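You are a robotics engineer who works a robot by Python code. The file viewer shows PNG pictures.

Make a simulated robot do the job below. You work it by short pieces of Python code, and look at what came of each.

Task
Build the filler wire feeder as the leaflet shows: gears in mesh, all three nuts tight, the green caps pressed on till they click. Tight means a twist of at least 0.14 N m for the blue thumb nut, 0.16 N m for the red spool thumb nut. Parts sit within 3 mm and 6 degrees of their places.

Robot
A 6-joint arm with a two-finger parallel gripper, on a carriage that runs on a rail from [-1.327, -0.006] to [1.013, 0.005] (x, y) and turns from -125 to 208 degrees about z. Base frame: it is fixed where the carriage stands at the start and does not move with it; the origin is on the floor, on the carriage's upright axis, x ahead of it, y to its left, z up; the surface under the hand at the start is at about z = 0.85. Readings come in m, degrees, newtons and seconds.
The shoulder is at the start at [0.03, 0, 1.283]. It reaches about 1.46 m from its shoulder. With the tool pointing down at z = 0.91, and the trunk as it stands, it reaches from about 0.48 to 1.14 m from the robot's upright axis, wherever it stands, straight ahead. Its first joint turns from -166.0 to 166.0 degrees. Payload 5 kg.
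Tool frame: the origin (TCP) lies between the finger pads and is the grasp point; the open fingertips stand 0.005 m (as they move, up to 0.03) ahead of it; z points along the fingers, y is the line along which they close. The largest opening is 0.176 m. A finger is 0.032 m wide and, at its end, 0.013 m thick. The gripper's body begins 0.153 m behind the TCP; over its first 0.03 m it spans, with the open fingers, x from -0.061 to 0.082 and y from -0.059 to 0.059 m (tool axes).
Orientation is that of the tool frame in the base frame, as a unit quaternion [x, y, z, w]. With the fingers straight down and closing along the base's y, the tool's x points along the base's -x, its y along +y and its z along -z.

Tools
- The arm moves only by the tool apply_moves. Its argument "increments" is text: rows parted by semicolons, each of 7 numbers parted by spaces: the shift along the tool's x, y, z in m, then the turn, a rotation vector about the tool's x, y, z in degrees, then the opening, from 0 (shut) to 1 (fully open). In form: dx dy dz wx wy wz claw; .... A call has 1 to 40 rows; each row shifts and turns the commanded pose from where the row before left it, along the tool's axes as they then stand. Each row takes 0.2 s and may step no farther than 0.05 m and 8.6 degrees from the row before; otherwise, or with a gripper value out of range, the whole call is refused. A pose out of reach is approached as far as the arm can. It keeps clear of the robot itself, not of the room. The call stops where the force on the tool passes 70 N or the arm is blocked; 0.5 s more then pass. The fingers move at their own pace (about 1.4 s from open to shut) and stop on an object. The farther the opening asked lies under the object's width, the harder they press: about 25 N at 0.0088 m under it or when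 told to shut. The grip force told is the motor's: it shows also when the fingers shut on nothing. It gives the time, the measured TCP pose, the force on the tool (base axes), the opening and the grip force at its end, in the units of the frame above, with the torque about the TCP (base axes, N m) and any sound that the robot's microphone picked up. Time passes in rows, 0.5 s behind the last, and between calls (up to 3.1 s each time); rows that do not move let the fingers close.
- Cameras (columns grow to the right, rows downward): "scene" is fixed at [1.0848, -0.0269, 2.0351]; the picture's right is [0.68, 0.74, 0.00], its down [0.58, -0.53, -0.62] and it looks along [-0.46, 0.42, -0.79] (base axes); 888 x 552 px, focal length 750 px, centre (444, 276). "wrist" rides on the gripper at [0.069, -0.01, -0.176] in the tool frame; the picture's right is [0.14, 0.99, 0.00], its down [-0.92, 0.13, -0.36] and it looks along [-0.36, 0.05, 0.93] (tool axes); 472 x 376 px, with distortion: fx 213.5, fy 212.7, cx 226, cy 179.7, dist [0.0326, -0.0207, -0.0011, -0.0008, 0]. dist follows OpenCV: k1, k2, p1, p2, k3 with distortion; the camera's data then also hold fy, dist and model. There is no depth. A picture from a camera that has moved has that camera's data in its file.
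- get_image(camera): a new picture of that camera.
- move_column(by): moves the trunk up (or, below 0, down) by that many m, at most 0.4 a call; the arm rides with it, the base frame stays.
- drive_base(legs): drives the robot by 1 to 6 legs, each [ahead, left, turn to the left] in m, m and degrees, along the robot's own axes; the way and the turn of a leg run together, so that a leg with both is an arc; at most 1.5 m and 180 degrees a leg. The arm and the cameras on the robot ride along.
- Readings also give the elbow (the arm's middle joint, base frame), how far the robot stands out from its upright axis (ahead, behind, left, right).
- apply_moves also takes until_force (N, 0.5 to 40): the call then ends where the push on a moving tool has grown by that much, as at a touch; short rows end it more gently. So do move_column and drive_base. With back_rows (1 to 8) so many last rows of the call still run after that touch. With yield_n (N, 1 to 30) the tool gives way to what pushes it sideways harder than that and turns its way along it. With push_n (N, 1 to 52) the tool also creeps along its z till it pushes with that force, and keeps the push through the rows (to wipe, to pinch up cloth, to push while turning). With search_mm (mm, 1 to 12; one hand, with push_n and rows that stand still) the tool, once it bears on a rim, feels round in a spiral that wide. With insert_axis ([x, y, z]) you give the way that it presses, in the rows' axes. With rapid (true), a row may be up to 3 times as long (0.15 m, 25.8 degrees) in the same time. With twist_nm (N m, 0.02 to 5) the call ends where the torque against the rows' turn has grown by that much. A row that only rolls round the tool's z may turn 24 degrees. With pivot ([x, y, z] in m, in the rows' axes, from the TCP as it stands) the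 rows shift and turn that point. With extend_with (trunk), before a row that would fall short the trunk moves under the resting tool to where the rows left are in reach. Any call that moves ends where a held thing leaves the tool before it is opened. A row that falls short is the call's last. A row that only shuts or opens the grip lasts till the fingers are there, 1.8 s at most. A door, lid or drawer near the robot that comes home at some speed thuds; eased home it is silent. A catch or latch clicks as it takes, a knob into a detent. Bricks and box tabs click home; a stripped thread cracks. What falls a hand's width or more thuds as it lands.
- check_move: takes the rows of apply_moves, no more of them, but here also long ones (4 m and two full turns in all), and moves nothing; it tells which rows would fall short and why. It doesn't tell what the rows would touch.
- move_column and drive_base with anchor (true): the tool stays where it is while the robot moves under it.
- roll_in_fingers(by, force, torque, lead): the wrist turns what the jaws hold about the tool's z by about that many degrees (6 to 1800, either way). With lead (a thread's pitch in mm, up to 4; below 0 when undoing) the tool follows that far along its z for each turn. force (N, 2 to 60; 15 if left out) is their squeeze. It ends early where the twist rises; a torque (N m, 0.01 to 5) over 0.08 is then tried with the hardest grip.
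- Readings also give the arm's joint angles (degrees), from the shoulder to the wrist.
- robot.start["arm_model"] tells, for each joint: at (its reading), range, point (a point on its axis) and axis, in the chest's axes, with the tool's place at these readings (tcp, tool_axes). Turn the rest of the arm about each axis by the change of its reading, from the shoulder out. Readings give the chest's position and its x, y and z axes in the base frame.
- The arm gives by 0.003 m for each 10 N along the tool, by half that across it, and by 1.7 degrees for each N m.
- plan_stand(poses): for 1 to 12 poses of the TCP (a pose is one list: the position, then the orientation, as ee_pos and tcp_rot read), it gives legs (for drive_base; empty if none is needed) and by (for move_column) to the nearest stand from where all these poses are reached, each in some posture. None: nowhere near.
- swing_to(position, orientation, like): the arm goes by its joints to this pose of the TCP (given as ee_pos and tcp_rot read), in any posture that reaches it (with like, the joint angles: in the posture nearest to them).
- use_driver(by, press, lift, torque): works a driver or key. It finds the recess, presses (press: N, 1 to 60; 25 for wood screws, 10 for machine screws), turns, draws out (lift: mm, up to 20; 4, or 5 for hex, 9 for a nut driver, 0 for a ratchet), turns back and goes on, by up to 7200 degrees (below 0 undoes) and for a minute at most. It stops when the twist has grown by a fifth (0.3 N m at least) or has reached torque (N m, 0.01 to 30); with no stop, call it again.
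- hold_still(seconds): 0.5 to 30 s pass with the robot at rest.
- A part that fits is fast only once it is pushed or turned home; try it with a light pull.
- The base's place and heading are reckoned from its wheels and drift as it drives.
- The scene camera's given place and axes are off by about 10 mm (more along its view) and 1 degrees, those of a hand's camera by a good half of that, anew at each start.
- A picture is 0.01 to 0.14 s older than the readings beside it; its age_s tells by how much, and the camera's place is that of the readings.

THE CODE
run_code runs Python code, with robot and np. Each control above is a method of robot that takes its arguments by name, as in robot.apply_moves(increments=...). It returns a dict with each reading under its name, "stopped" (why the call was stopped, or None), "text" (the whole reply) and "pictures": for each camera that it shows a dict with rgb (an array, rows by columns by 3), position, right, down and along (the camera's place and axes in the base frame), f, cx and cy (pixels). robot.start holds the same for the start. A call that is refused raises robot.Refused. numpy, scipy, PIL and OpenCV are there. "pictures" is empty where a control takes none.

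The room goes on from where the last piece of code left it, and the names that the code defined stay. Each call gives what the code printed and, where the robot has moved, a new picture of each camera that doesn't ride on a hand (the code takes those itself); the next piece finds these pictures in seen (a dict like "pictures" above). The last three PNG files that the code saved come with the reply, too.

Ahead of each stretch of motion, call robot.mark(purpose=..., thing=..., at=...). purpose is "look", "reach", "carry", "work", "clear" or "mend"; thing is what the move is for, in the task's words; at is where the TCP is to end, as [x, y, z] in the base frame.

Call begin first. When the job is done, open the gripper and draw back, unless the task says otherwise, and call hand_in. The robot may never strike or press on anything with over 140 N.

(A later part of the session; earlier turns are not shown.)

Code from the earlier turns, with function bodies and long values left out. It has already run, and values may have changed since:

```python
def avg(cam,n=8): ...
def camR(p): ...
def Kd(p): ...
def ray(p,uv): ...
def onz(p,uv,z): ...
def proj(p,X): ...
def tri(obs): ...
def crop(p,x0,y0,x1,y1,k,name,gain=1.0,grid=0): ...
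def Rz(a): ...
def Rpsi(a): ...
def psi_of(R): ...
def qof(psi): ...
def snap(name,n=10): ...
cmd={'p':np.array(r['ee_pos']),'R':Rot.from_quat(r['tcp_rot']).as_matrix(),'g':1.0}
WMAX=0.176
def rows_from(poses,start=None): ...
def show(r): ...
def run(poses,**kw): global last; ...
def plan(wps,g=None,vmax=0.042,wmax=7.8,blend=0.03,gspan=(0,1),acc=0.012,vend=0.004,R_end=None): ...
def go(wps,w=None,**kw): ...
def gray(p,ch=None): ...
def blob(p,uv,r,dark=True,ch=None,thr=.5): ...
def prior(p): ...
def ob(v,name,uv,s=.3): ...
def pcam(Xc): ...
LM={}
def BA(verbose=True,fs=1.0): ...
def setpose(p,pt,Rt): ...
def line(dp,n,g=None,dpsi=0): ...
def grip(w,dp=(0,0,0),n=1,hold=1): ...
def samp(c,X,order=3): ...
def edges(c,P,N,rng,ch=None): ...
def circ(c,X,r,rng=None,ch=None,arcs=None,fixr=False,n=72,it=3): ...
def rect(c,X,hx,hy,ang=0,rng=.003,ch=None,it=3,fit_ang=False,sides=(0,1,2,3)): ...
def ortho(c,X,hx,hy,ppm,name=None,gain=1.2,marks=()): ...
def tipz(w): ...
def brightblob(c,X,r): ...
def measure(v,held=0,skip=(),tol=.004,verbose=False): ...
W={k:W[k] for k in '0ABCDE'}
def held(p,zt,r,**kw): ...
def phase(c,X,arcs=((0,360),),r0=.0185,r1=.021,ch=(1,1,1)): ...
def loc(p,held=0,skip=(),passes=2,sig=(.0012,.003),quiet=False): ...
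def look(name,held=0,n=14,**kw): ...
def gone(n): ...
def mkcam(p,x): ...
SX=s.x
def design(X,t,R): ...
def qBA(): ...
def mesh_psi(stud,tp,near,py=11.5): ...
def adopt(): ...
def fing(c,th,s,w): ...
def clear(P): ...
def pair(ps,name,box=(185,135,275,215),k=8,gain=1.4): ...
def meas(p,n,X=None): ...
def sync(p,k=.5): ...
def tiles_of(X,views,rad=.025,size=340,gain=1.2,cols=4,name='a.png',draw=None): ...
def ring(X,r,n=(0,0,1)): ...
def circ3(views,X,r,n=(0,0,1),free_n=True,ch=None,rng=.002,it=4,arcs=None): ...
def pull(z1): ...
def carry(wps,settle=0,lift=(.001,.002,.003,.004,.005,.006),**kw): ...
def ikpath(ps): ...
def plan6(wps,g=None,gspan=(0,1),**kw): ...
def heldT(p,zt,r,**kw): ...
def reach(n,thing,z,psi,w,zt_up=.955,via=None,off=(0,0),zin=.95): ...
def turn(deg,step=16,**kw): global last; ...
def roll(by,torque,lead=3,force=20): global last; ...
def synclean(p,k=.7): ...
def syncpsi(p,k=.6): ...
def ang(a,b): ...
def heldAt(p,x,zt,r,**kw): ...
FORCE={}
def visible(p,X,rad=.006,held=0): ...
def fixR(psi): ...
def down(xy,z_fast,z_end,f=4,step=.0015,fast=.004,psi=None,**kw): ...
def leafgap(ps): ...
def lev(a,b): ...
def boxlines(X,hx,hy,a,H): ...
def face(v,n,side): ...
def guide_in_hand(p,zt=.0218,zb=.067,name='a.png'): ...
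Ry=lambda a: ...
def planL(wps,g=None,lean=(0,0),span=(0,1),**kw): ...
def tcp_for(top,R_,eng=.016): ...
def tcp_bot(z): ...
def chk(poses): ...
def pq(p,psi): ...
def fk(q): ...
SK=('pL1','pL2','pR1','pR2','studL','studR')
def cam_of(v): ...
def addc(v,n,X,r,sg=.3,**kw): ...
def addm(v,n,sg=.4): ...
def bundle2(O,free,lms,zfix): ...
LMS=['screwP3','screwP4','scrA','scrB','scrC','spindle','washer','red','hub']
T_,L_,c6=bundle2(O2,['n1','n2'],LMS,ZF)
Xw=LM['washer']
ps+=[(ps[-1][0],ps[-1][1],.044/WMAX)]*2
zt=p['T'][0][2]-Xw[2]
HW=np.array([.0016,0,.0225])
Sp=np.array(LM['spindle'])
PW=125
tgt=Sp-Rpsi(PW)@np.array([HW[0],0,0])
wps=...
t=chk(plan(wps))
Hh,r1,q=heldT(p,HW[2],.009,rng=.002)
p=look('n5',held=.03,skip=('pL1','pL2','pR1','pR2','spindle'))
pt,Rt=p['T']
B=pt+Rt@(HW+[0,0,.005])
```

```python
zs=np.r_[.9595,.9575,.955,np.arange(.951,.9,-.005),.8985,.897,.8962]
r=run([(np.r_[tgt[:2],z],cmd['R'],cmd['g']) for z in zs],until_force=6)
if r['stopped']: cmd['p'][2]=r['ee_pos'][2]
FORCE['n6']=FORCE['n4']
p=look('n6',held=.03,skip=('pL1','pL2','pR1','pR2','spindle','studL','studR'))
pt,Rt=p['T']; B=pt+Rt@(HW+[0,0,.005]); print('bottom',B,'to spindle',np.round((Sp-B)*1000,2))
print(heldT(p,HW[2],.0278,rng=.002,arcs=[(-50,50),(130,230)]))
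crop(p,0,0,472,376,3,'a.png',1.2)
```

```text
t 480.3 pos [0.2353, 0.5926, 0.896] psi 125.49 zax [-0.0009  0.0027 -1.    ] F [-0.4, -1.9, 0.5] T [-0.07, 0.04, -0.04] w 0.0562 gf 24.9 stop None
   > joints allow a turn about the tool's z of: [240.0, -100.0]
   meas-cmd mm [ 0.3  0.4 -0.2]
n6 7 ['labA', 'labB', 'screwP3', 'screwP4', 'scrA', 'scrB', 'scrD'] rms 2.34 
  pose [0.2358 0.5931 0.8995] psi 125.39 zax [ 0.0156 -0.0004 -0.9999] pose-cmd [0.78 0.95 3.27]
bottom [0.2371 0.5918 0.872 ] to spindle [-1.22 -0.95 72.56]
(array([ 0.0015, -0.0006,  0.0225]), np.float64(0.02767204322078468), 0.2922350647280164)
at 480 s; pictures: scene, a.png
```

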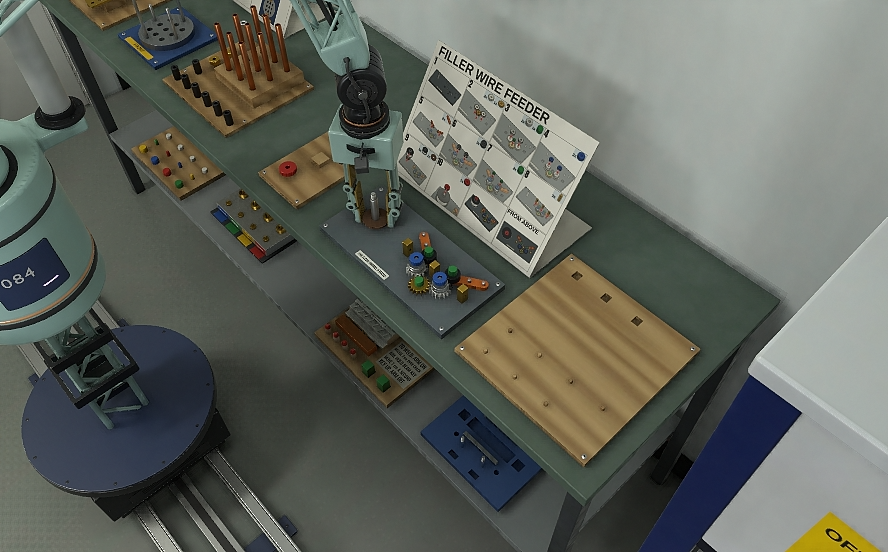

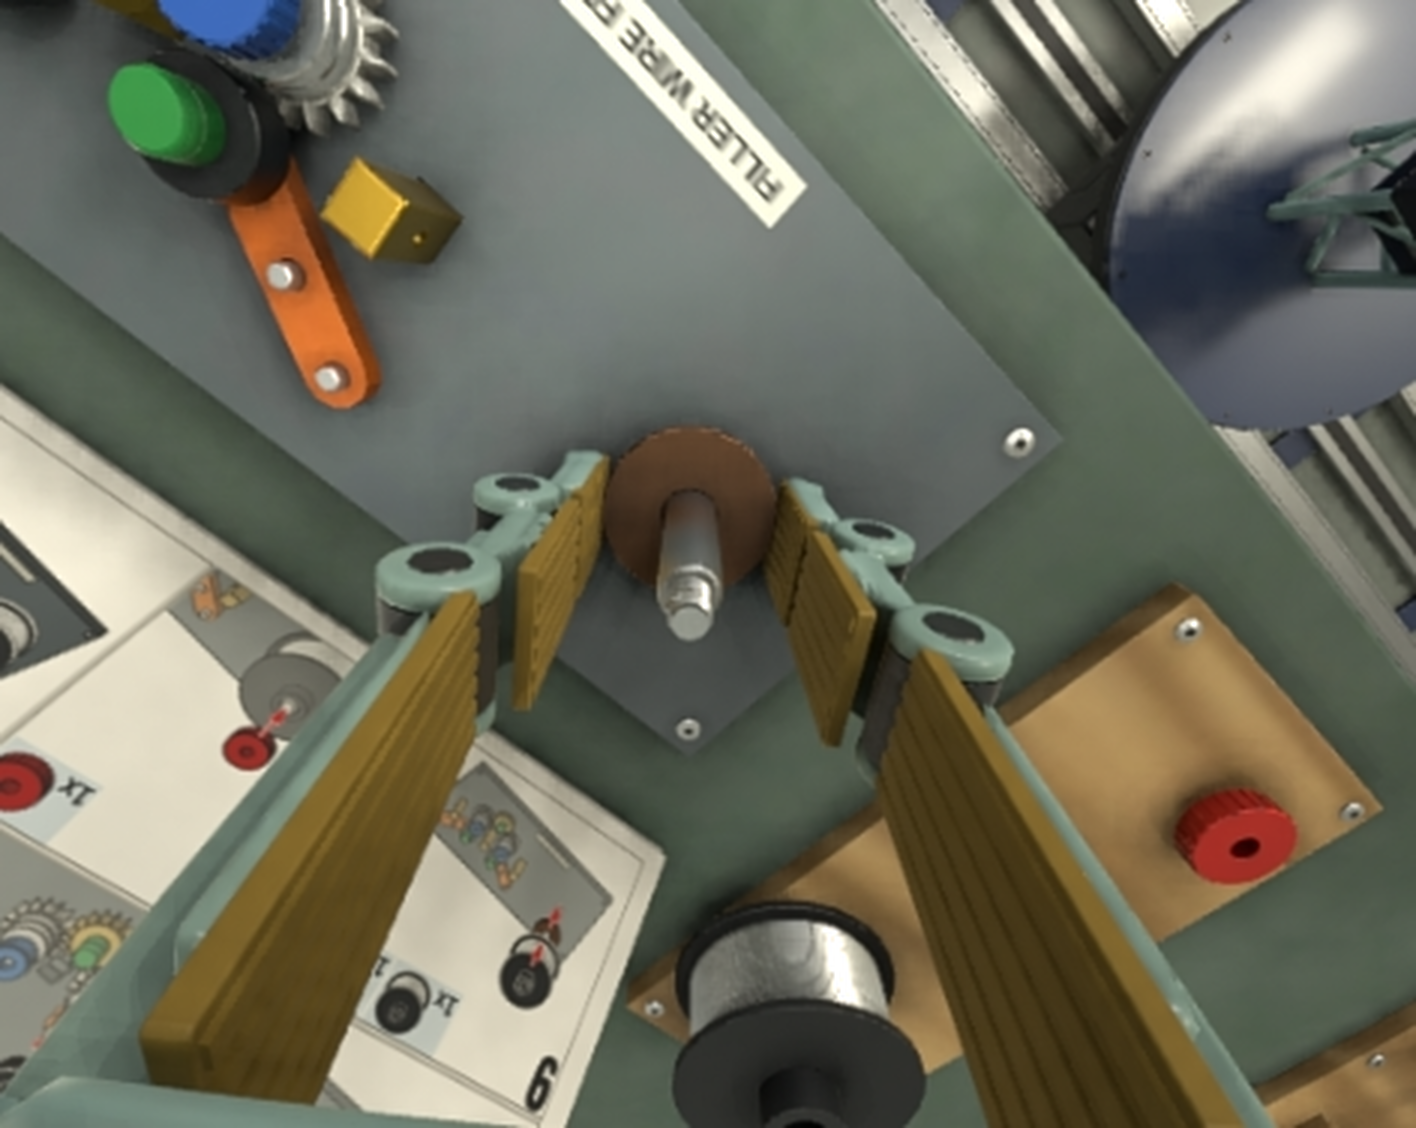

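```python
FORCE['n6']=['screwP3','screwP4','labB','spindle']
p=loc(W['n6'],.03,skip=('labA','pL1','pL2','pR1','pR2','studL','studR'))
Xh=LM['hub']
print('bore',circ3(['n2','n4','n5'],Xh,.0083,free_n=False,rng=.002))
print('hub',circ3(['n2','n4','n5'],Xh,.016,free_n=False,rng=.002,arcs='far'))
Xf,rf,_,q=circ3(['n2','n4','n5'],Xh-[0,0,.014],.049,free_n=False,rng=.003,arcs='far'); print('flange',Xf,rf,q)
print('red',circ3(['n2','n3','n4','n5','n6'],LM['red'],.0053,free_n=False,rng=.0015), circ3(['n2','n4','n5','n6'],LM['red'],.019,free_n=False,rng=.002,arcs='far'))
tiles_of(Xh-[0,0,.025],['n2','n4','n6'],rad=.07,size=520,cols=3,gain=1.9,draw=[ring(Xh,.0083),ring(Xh,.016),ring(Xh-[0,0,.014],.016),ring(Xf,rf),ring(np.r_[Xh[:2],.8615],.049)])
Xr=LM['red']; tiles_of(Xr,['n4','n6'],rad=.03,size=520,cols=2,gain=1.5,name='b.png',draw=[ring(Xr,.0053),ring(Xr,.019),ring(Xr-[0,0,.012],.019)])
for ps_ in (125,150,170):
    print(ps_,[round(leafgap([(np.r_[Xh[:2],z],Rpsi(ps_),.05/WMAX)]),3) for z in (.94,.96,.99,1.03)])
```

```text
n6 7 ['labB', 'screwP3', 'screwP4', 'scrA', 'scrB', 'scrD', 'spindle'] rms 0.65 
  pose [0.2352 0.5929 0.8957] psi 125.36 zax [ 0.0014  0.0036 -1.    ] pose-cmd [ 0.2   0.75 -0.52]
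bore (array([0.0467, 0.7293, 0.9205]), np.float64(0.008300483463046229), array([0., 0., 1.]), np.float64(0.1093321559240279))
hub (array([0.0467, 0.7292, 0.9204]), np.float64(0.016272148709104116), array([0., 0., 1.]), np.float64(0.10766633019588585))
flange [0.0468 0.7293 0.9066] 0.049657241010483084 0.08060483420542401
red (array([-0.0066,  0.5437,  0.8778]), np.float64(0.0052996989597361805), array([0., 0., 1.]), np.float64(0.10780791159519175)) (array([-0.0068,  0.5437,  0.877 ]), np.float64(0.01927485498528412), array([0., 0., 1.]), np.float64(0.12156058790746971))
125 [np.float64(0.028), np.float64(0.032), np.float64(0.041), np.float64(0.053)]
150 [np.float64(0.038), np.float64(0.038), np.float64(0.04), np.float64(0.05)]
170 [np.float64(0.054), np.float64(0.054), np.float64(0.054), np.float64(0.058)]
at 480 s; pictures: a.png, b.png
```

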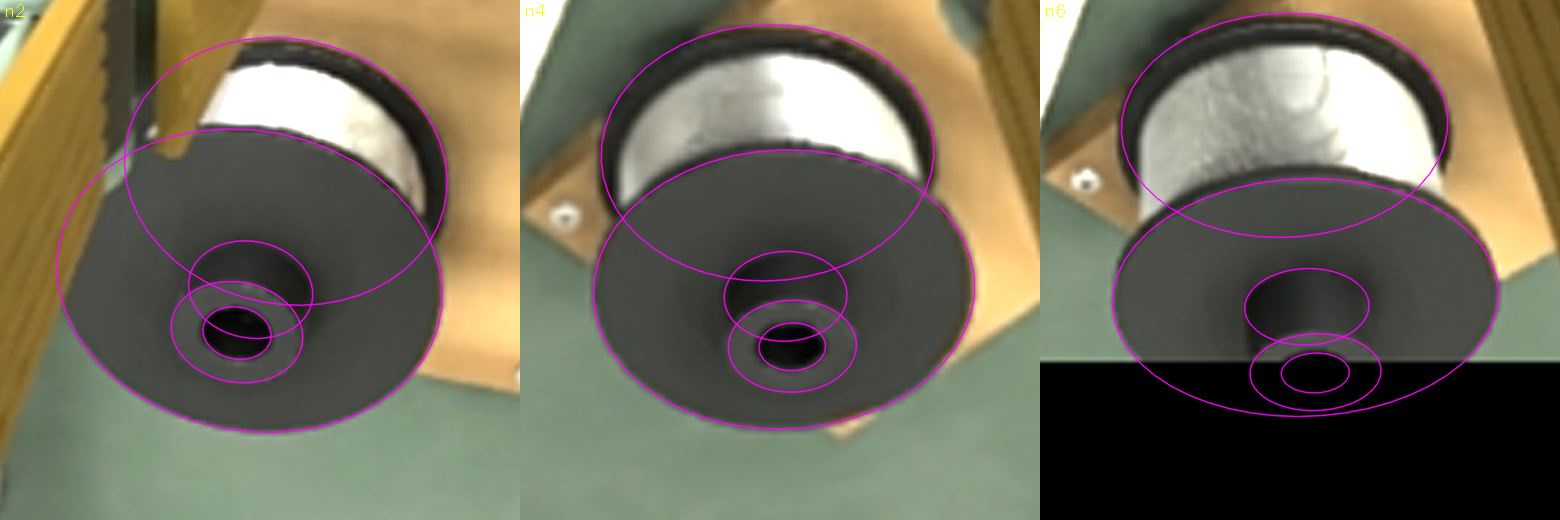

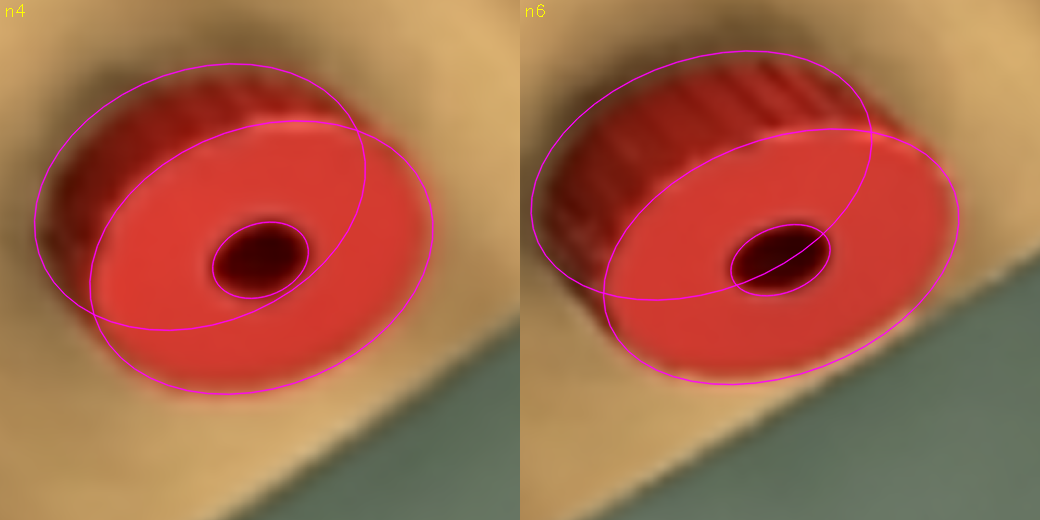

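```python
LM['hub']=Xh=np.array([.0467,.7292,.9205]); LM['red']=np.array([-.0067,.5437,.8776]); PH=160
sync(p,.5); syncpsi(p,.6)
g_save=cmd['g']; cmd['g']=.066/WMAX
wps=[(np.r_[cmd['p'][:2],.988],128),([.10,.665,.99],150),([Xh[0],Xh[1],.985],PH),([Xh[0],Xh[1],.957],PH)]
psC=plan(wps,.048/WMAX,blend=.024,vend=.003,gspan=(.4,.85)); cmd['g']=g_save
g=leafgap(psC); t=chk(psC); print(g,t,len(psC)); assert g>.025 and t.startswith('every')
robot.mark(purpose='clear',thing='brown washer',at=[cmd['p'][0],cmd['p'][1],.988])
grip(.066,hold=1)
robot.mark(purpose='reach',thing='spool',at=[Xh[0],Xh[1],.9405])
r=run(psC); cmd['psi']=PH
p=look('o0',skip=('pL1','pL2','pR1','pR2','studL','studR','labA'))
Y1=circ(p['c'],Xh,.0083,rng=.002); Y2=circ(p['c'],Xh,.016,rng=.002); print(Y1,Y2)
print('in tool',np.round(p['T'][1].T@(Y1[0]-p['T'][0])*1000,2))
crop(p,0,0,472,376,3,'a.png',1.2)
S2=mkcam(avg('scene',6),SX); tiles_of(np.r_[Sp[:2],.89],[S2],rad=.07,size=600,cols=1,name='b.png',draw=[ring(np.r_[Sp[:2],.8705],.028)])
```

```text
0.036379231183168353 every row is in reach 13
t 481.0 pos [0.2324, 0.5933, 0.8956] psi 125.49 zax [ 0.0009  0.0018 -1.    ] F [0.4, 0.5, 1.0] T [-0.03, 0.02, 0.01] w 0.0661 gf 0.2 stop None
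   > mean force: [0.32, -1.09, 0.0]
   > joints allow a turn about the tool's z of: [240.0, -100.0]
   meas-cmd mm [-2.7  0.8 -0.3]
t 484.0 pos [0.0448, 0.7295, 0.9563] psi 159.83 zax [-0.002   0.0004 -1.    ] F [-0.2, -0.3, 0.1] T [0.03, 0.01, 0.01] w 0.0475 gf 0.1 stop None
   > joints allow a turn about the tool's z of: [250.0, -80.0]
   meas-cmd mm [-1.9  0.3 -0.7]
o0 4 ['scrA', 'scrB', 'scrC', 'scrD'] rms 0.35 
  pose [0.0453 0.7305 0.9571] psi 159.81 zax [-0.0013  0.0007 -1.    ] pose-cmd [-1.37  1.26  0.1 ]
(array([0.046 , 0.7301, 0.9205]), np.float64(0.00864075027247198), 0.2463826713016186) (array([0.0462, 0.7299, 0.9205]), np.float64(0.015853479510922943), 0.12842124004437244)
in tool [ 0.81  0.07 36.6 ]
at 484 s; pictures: scene, a.png, b.png
```

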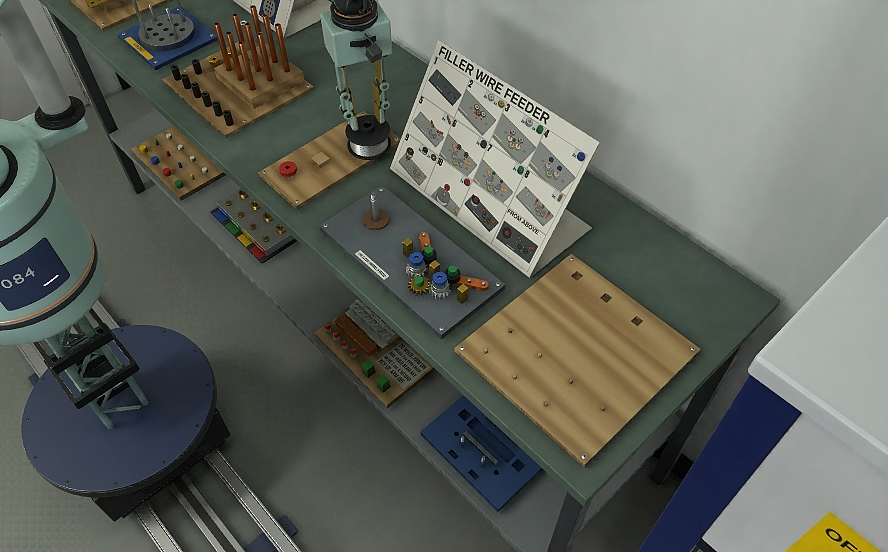

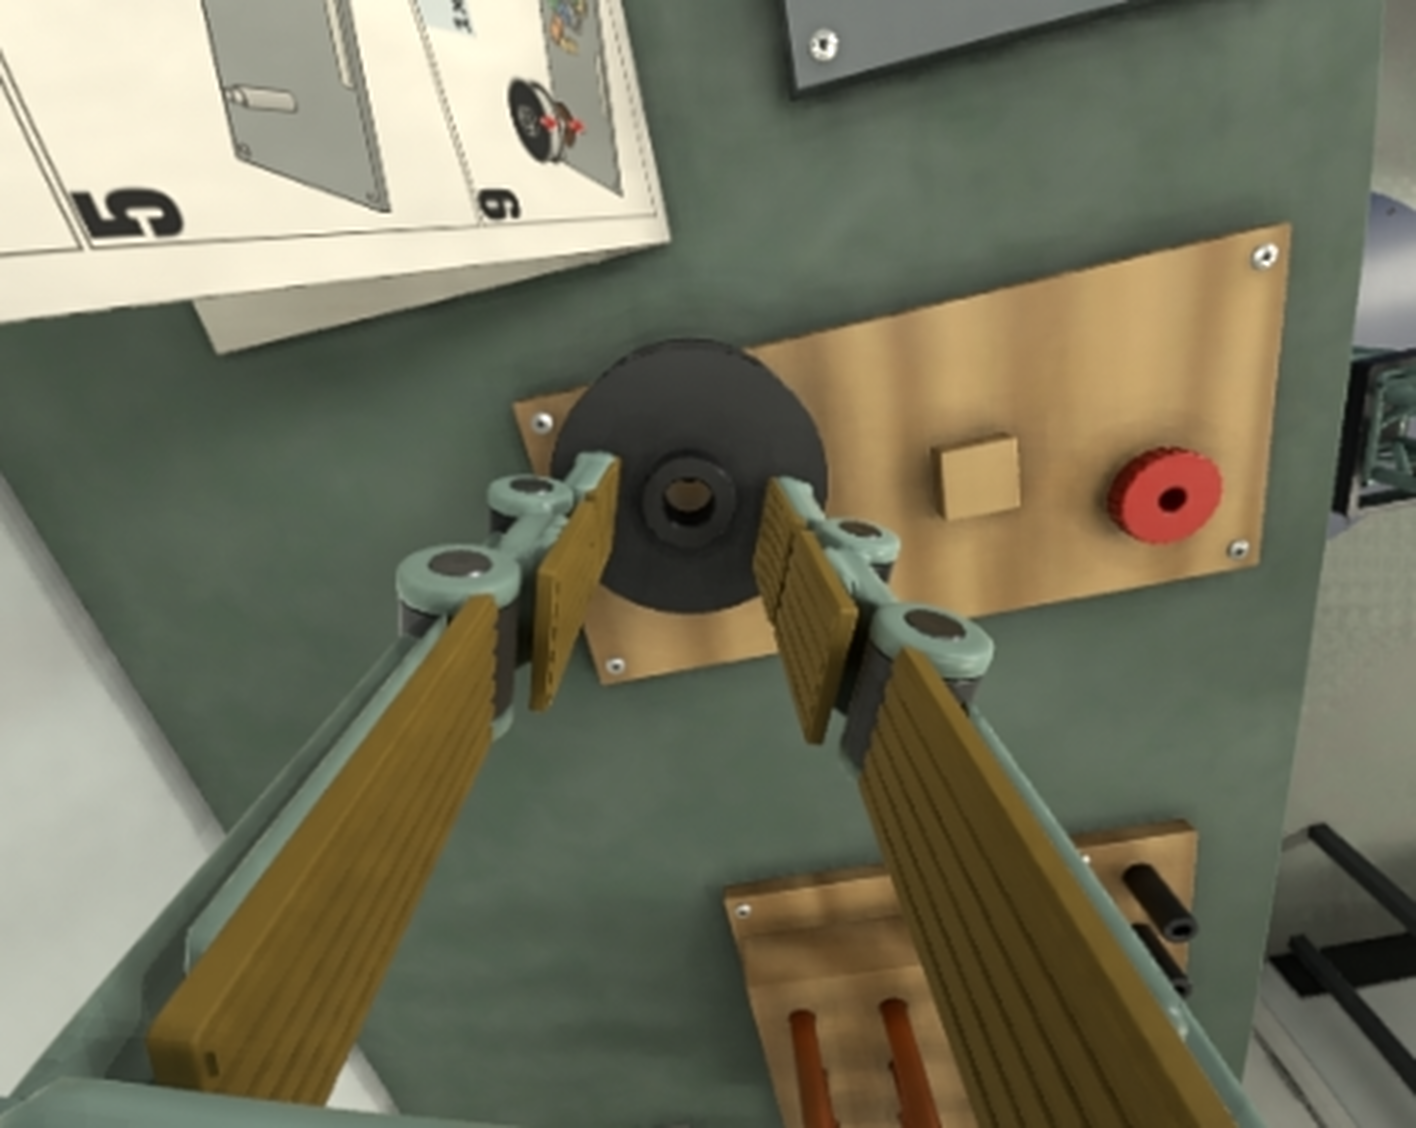

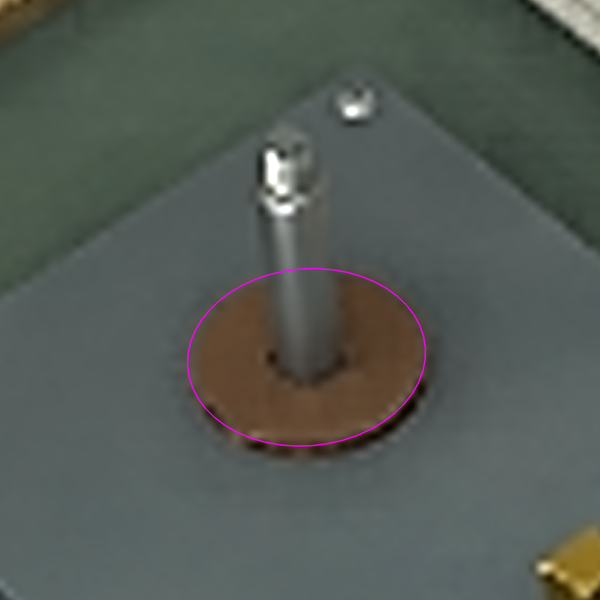

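```python
Xh=np.r_[(Y1[0][:2]+Y2[0][:2])/2,.9205]
sync(p,.6)
ps=plan([([Xh[0],Xh[1],.9398],PH)],.042/WMAX,vend=.003)
ps+=[(ps[-1][0],ps[-1][1],.019/WMAX)]*2
robot.mark(purpose='reach',thing='spool',at=[Xh[0],Xh[1],.9398])
run(ps)
p=look('o1',held=.03,skip=('pL1','pL2','pR1','pR2','studL','studR','labA'))
zt=p['T'][0][2]-.9205; print('zt',zt)
print(heldT(p,zt,.0083,rng=.002)); print(heldT(p,zt,.016,rng=.002,arcs=[(-50,50),(130,230)])); print(heldT(p,zt+.0139,.0497,rng=.002,arcs=[(-30,30),(130,230)]))
crop(p,160,100,300,240,7,'a.png',1.8)
```

```text
t 485.9 pos [0.0465, 0.7294, 0.9396] psi 159.83 zax [-0.0036  0.0027 -1.    ] F [0.6, 0.0, 0.1] T [0.02, -0.02, -0.04] w 0.0307 gf 24.6 stop None
   > mean force: [-0.05, -0.5, -0.03]
   > joints allow a turn about the tool's z of: [250.0, -80.0]
   meas-cmd mm [ 0.4 -0.6 -0.2]
o1 3 ['scrA', 'scrB', 'scrD'] rms 0.14 
  pose [0.0467 0.7304 0.94  ] psi 159.84 zax [-0.0017  0.0015 -1.    ] pose-cmd [0.62 0.35 0.19]
zt 0.019490618206730037
(array([-0.0009,  0.0007,  0.0195]), np.float64(0.008710600688146632), 0.18392466548457465)
(array([-0.0006,  0.0008,  0.0195]), np.float64(0.01615201337396964), 0.19398378946693923)
(array([-0.0006,  0.0005,  0.0334]), np.float64(0.049507053146533246), 0.06496677601119431)
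at 486 s; pictures: scene, a.png
```

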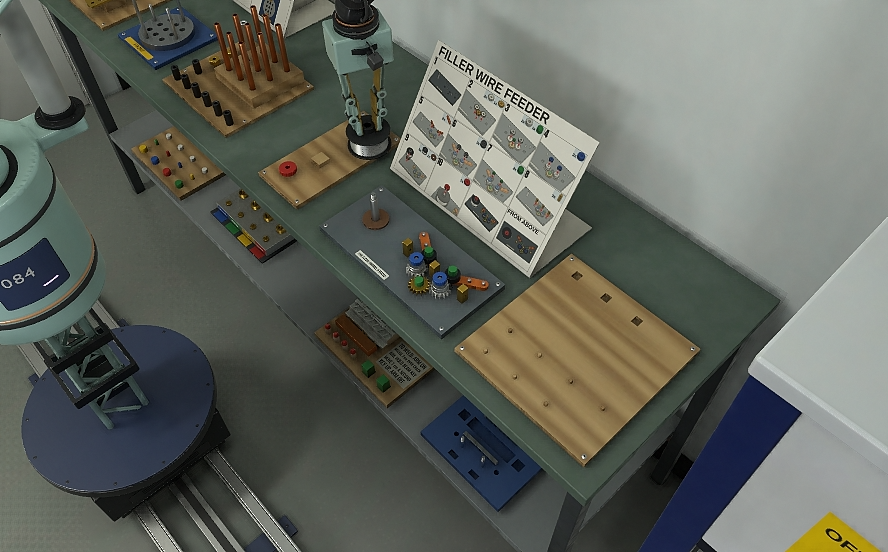

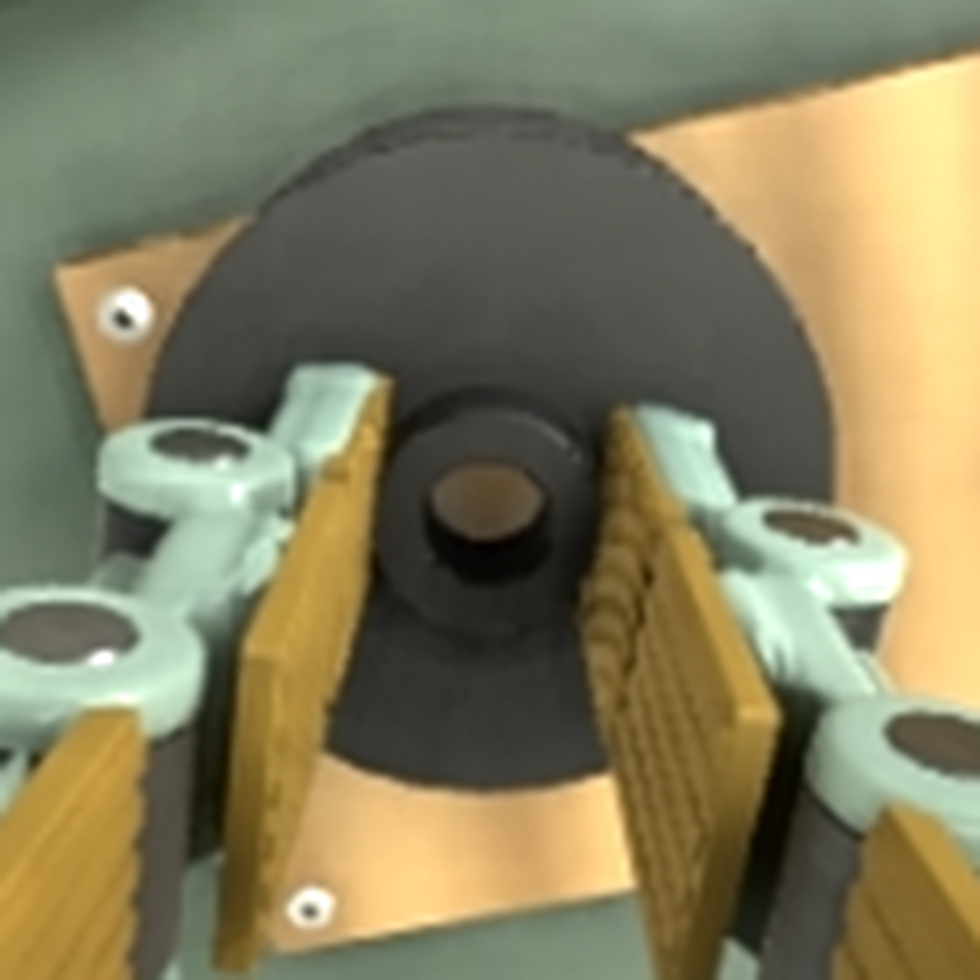

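```python
robot.mark(purpose='carry',thing='spool',at=[Sp[0],Sp[1],.949])
p0=cmd['p'].copy()
r=run([(p0+[0,0,s],cmd['R'],cmd['g']) for s in np.cumsum((.001,.002,.003,.004,.005,.006,.008,.009,.009,.007))])
p=look('o2',held=.05,skip=('pL1','pL2','pR1','pR2','studL','studR','labA'))
print(heldT(p,zt,.016,rng=.002,arcs=[(-50,50),(130,230)])); print(heldT(p,zt+.0139,.0497,rng=.002,arcs=[(-30,30),(130,230)]))
pair([W['o1'],W['o2']],'a.png',box=(170,105,290,220),k=6,gain=1.8)
S2=mkcam(avg('scene',6),SX); tiles_of(np.r_[Xh[:2],.91],[S2],rad=.11,size=700,cols=1,name='b.png')
```

```text
t 488.3 pos [0.0458, 0.7289, 0.9925] psi 159.83 zax [-0.0036  0.0027 -1.    ] F [0.7, 0.1, -4.7] T [0.0, 0.06, 0.01] w 0.0307 gf 24.3 stop None
   > joints allow a turn about the tool's z of: [250.0, -80.0]
   meas-cmd mm [-0.3 -1.1 -1.3]
o2 3 ['screwP4', 'scrA', 'scrB'] rms 0.37 
  pose [0.0469 0.7302 0.9934] psi 159.69 zax [-0.0012  0.0023 -1.    ] pose-cmd [ 0.78  0.15 -0.41]
(array([-0.0006,  0.0007,  0.0195]), np.float64(0.016073140425312243), 0.10970916093395647)
(array([-0.0006,  0.0006,  0.0334]), np.float64(0.049521970922635716), 0.05616944843392449)
at 488 s; pictures: scene, a.png, b.png
```

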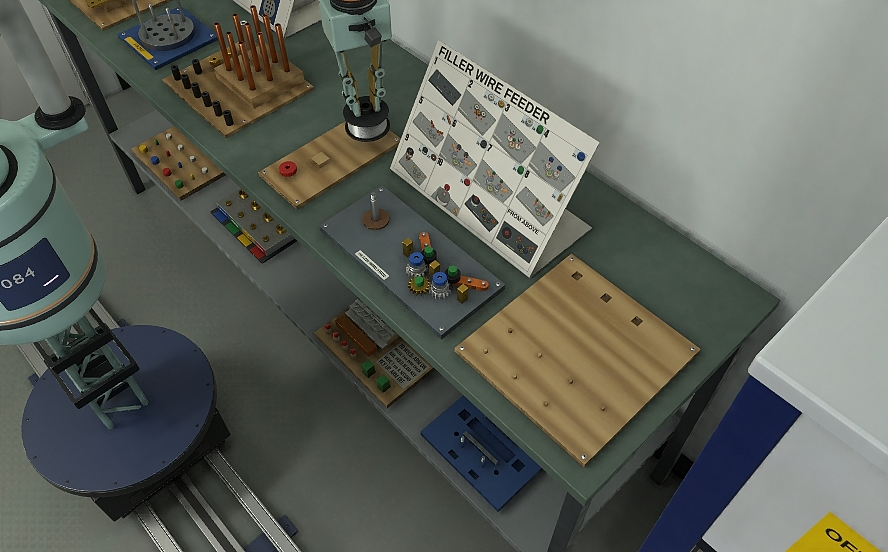

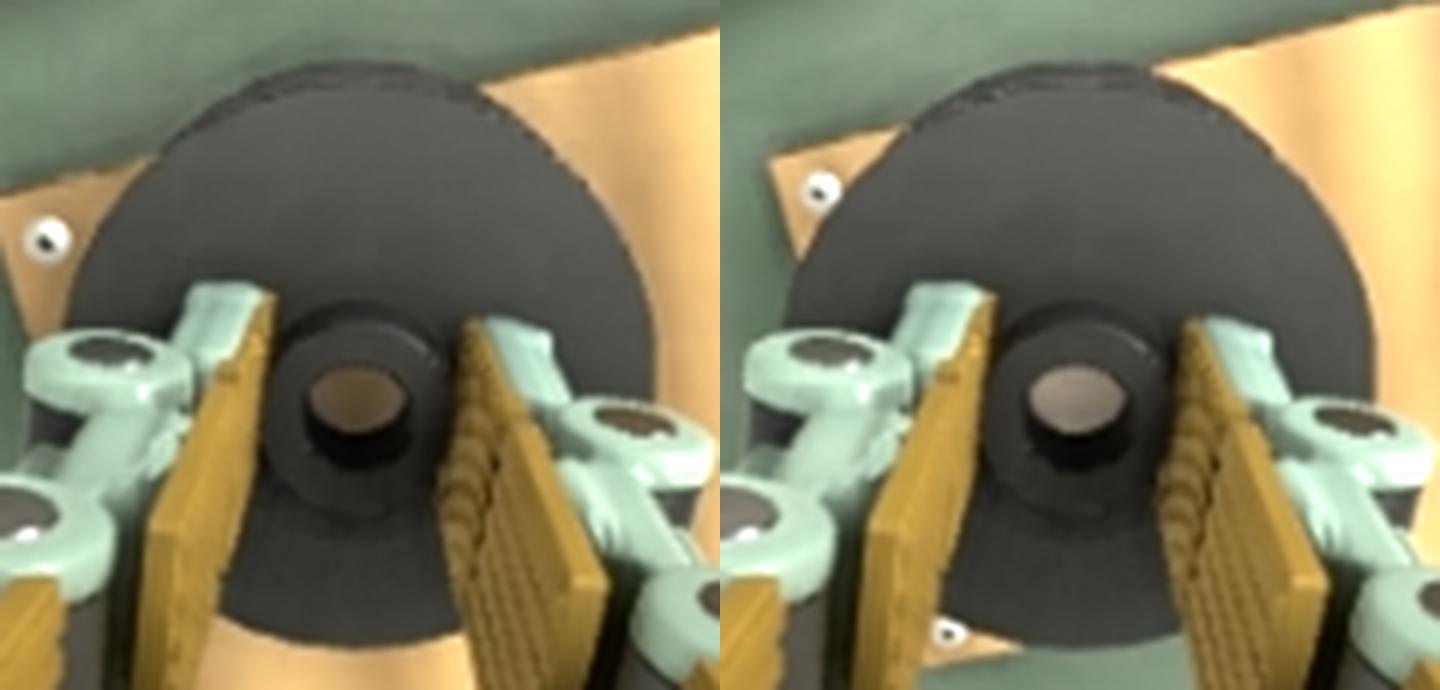

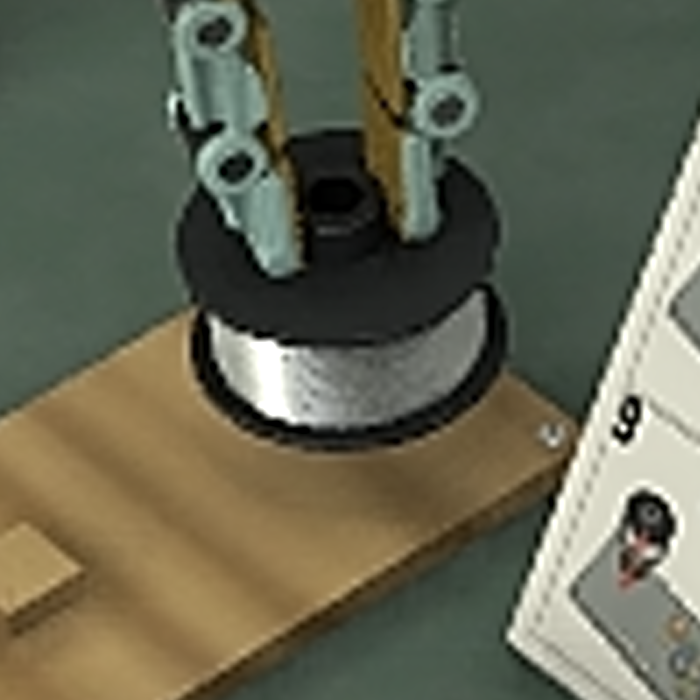

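```python
HS=np.array([-.0006,.0006,zt+.059]); PQ=178
tgt=Sp-Rpsi(PQ)@np.array([HS[0],HS[1],0])
sync(p,.5); syncpsi(p,.6)
wps=[([.075,.685,1.035],163),([tgt[0]-.03,tgt[1]+.017,1.043],175),([tgt[0],tgt[1],1.04],PQ),([tgt[0],tgt[1],.9488+HS[2]],PQ)]
ps=plan(wps,None,blend=.035,vmax=.024,acc=.006,vend=.002); t=chk(ps); print(t,len(ps),leafgap(ps)); assert t.startswith('every')
print(np.round([q for q,_,_ in ps],4))
r=run(ps); cmd['psi']=PQ; assert not r['stopped']
FORCE['o3']=['screwP3','labA','labB','studL']
p=look('o3',held=.055,skip=('pL1','pL2','pR1','pR2','spindle'))
print(heldT(p,zt,.016,rng=.002,arcs=[(-50,50),(130,230)])); print(heldT(p,zt+.0139,.0497,rng=.002,arcs=[(-30,30),(130,230)]))
pt,Rt=p['T']; B=pt+Rt@HS; print('bottom',B,'to spindle',np.round((Sp-B)*1000,2))
crop(p,0,0,472,376,3,'a.png',1.2)
S2=mkcam(avg('scene',6),SX); tiles_of(np.r_[Sp[:2],.95],[S2],rad=.11,size=700,cols=1,name='b.png')
```

```text
every row is in reach 16 0.054335868082617575
[[0.0484 0.7271 0.9964]
 [0.0523 0.721  1.002 ]
 [0.0581 0.7118 1.0104]
 [0.0664 0.6996 1.0211]
 [0.0806 0.6848 1.0311]
 [0.0984 0.6716 1.0361]
 [0.118  0.66   1.0376]
 [0.1377 0.6485 1.0388]
 [0.1574 0.637  1.04  ]
 [0.1771 0.6255 1.0412]
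 [0.1969 0.6141 1.0421]
 [0.2143 0.604  1.042 ]
 [0.2278 0.5964 1.0405]
 [0.2361 0.5917 1.0356]
 [0.2365 0.5914 1.0292]
 [0.2365 0.5914 1.0273]]
t 491.8 pos [0.2351, 0.5907, 1.0275] psi 178.40 zax [ 0. -0. -1.] F [-0.6, 0.0, -5.3] T [0.02, -0.03, -0.01] w 0.0307 gf 24.6 stop None
   > joints allow a turn about the tool's z of: [290.0, -50.0]
   meas-cmd mm [-1.4 -0.7  0.2]
o3 3 ['labA', 'labB', 'studL'] rms 0.50 
  pose [0.2364 0.5908 1.0281] psi 178.39 zax [ 0.0006 -0.0012 -1.    ] pose-cmd [-0.11 -0.6   0.78]
(array([0.0002, 0.0003, 0.0195]), np.float64(0.016440802436809666), 0.09698102770528505)
(array([-0.0002, -0.    ,  0.0334]), np.float64(0.049623591351017474), 0.12352425987841714)
bottom [0.2358 0.5902 0.9496] to spindle [ 0.06  0.69 -5.03]
at 492 s; pictures: scene, a.png, b.png
```

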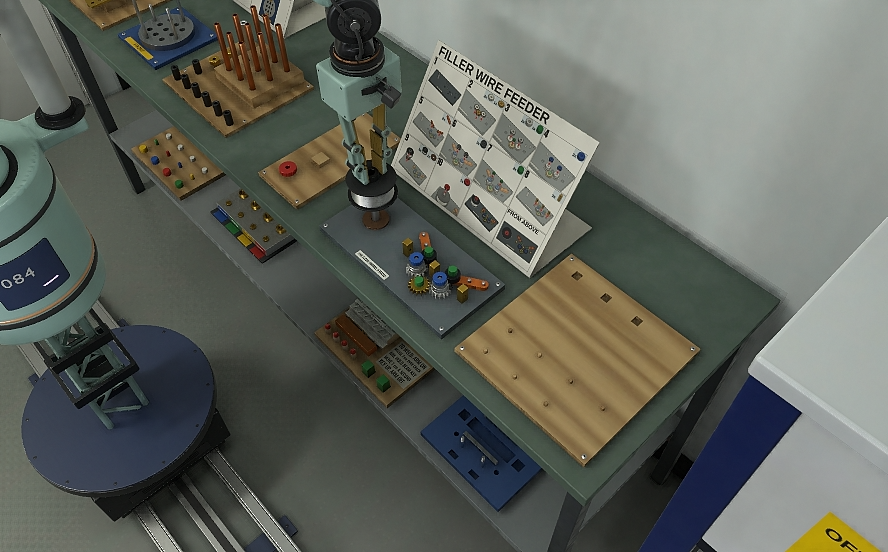

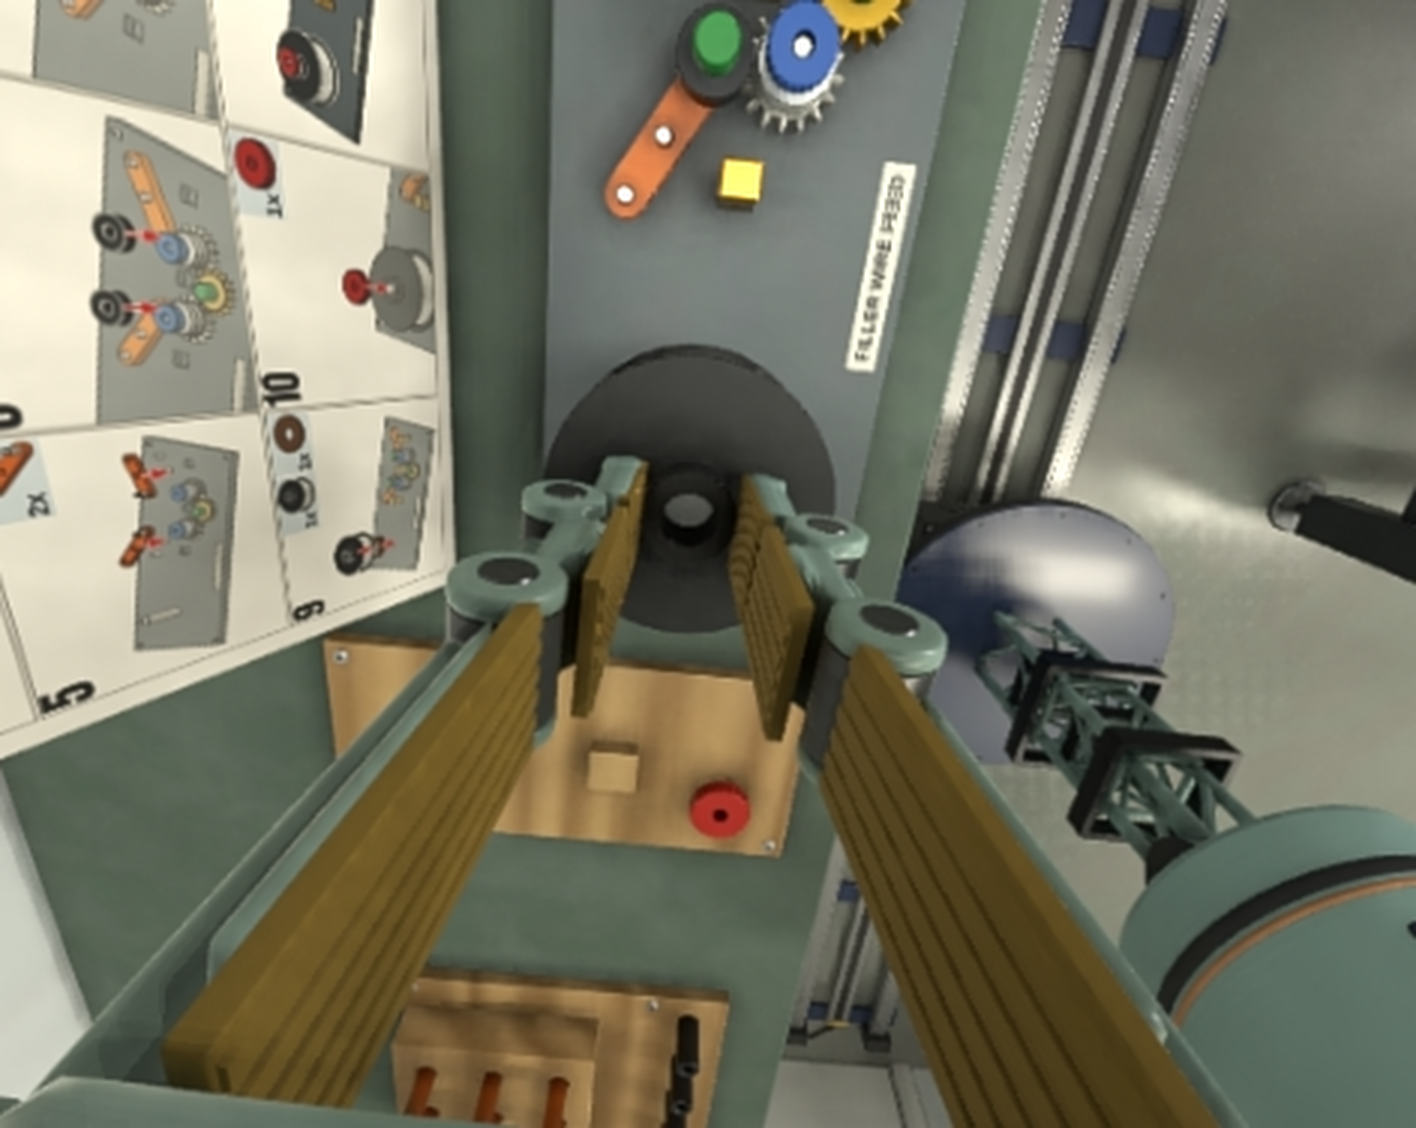

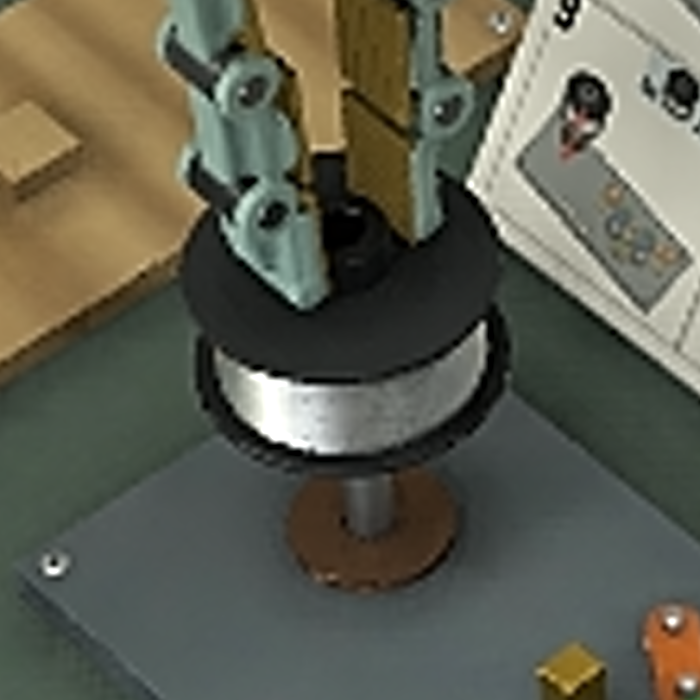

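```python
FORCE['o3']=['labA','labB','studL','pL1','pL2','scrB','scrD']
p=loc(W['o3'],.055,skip=('pR1','pR2','spindle','screwP3'))
HS=np.array([-.0003,.0002,zt+.059]); tgt=Sp-Rpsi(PQ)@np.array([HS[0],HS[1],0])
pt,Rt=p['T']; B=pt+Rt@HS; print('bottom',B,'to spindle',np.round((Sp-B)*1000,2))
sync(p,.5)
down(tgt,1.016,1.0115,f=4,fast=.003)
FORCE['o4']=FORCE['o3']
p=look('o4',held=.055,skip=('pR1','pR2','spindle','screwP3'))
print(heldT(p,zt+.0139,.0497,rng=.002,arcs=[(-30,30),(130,230)]))
pt,Rt=p['T']; B=pt+Rt@HS; print('bottom',B,'to spindle',np.round((Sp-B)*1000,2))
```

```text
o3 7 ['labA', 'labB', 'studL', 'pL1', 'pL2', 'scrB', 'scrD'] rms 0.64 
  pose [0.2367 0.591  1.0287] psi 178.30 zax [-0.0001 -0.0003 -1.    ] pose-cmd [ 0.19 -0.44  1.41]
bottom [0.2364 0.5908 0.9502] to spindle [-0.5   0.08 -5.67]
t 494.0 pos [0.2359, 0.5905, 1.0104] psi 178.40 zax [-0.002  0.    -1.   ] F [-0.6, 0.1, -4.6] T [-0.03, 0.05, 0.0] w 0.0307 gf 24.2 stop None
   > joints allow a turn about the tool's z of: [290.0, -50.0]
   meas-cmd mm [-0.3 -0.5 -1.1]
o4 7 ['labA', 'labB', 'studL', 'pL1', 'pL2', 'scrB', 'scrD'] rms 0.69 
  pose [0.2375 0.5913 1.0117] psi 178.28 zax [-0.0002  0.0008 -1.    ] pose-cmd [1.33 0.3  0.23]
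(array([ 0.0008, -0.    ,  0.0334]), np.float64(0.04885831486445957), 0.15710669499252322)
bottom [0.2372 0.5912 0.9332] to spindle [-1.32 -0.36 11.31]
at 494 s; pictures: scene
```

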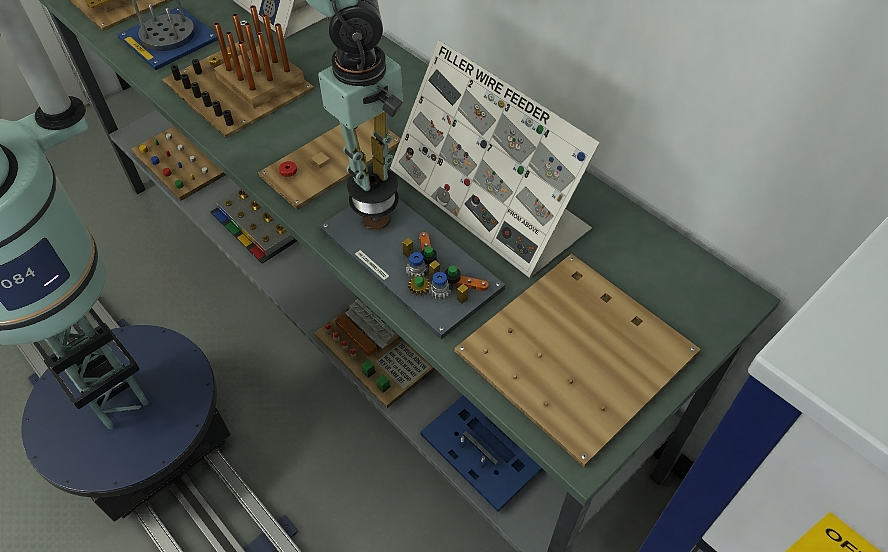

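```python
cmd['p'][:2]-=.55*(Sp-B)[:2]
zs=np.r_[1.0105,1.009,1.0075,1.0055,1.003,np.arange(.9995,.955,-.0045),np.arange(.9535,.9445,-.0013)]
r=run([(np.r_[tgt[:2],z],cmd['R'],cmd['g']) for z in zs],until_force=8)
if r['stopped']: cmd['p'][2]=r['ee_pos'][2]
FORCE['o5']=['labA','labB','pL1','pL2','scrB','scrD']
p=look('o5',held=.055,skip=('pR1','pR2','spindle','screwP3','studL'))
print(heldT(p,zt+.0139,.0497,rng=.002,arcs=[(-30,30),(130,230)]))
pt,Rt=p['T']; B=pt+Rt@HS; print('bottom',B,'to spindle',np.round((Sp-B)*1000,2))
crop(p,0,0,472,376,3,'a.png',1.2)
```

```text
t 498.3 pos [0.2372, 0.5907, 0.9541] psi 178.40 zax [ 0.002 -0.    -1.   ] F [-1.2, 0.3, -3.2] T [-0.01, -0.04, 0.01] w 0.0307 gf 25.0 stop stopped in row 19: the force on the tool changed by as much as was asked; the commanded pose now lies on the row's line, as far along as the tool got
   > joints allow a turn about the tool's z of: [290.0, -50.0]
   > stopped in row 19: the force on the tool changed by as much as was asked; the commanded pose now lies on the row's line, as far along as the tool got
   meas-cmd mm [ 1.  -0.3  8.4]
o5 6 ['labA', 'labB', 'pL1', 'pL2', 'scrB', 'scrD'] rms 0.48 
  pose [0.2375 0.5911 0.9546] psi 178.26 zax [ 0.0019  0.0006 -1.    ] pose-cmd [1.28 0.11 0.51]
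(array([ 0.0008, -0.0003,  0.0334]), np.float64(0.048933585920559644), 0.22749002145169167)
bottom [0.2373 0.591  0.8761] to spindle [-1.44 -0.15 68.43]
at 498 s; pictures: scene, a.png
```

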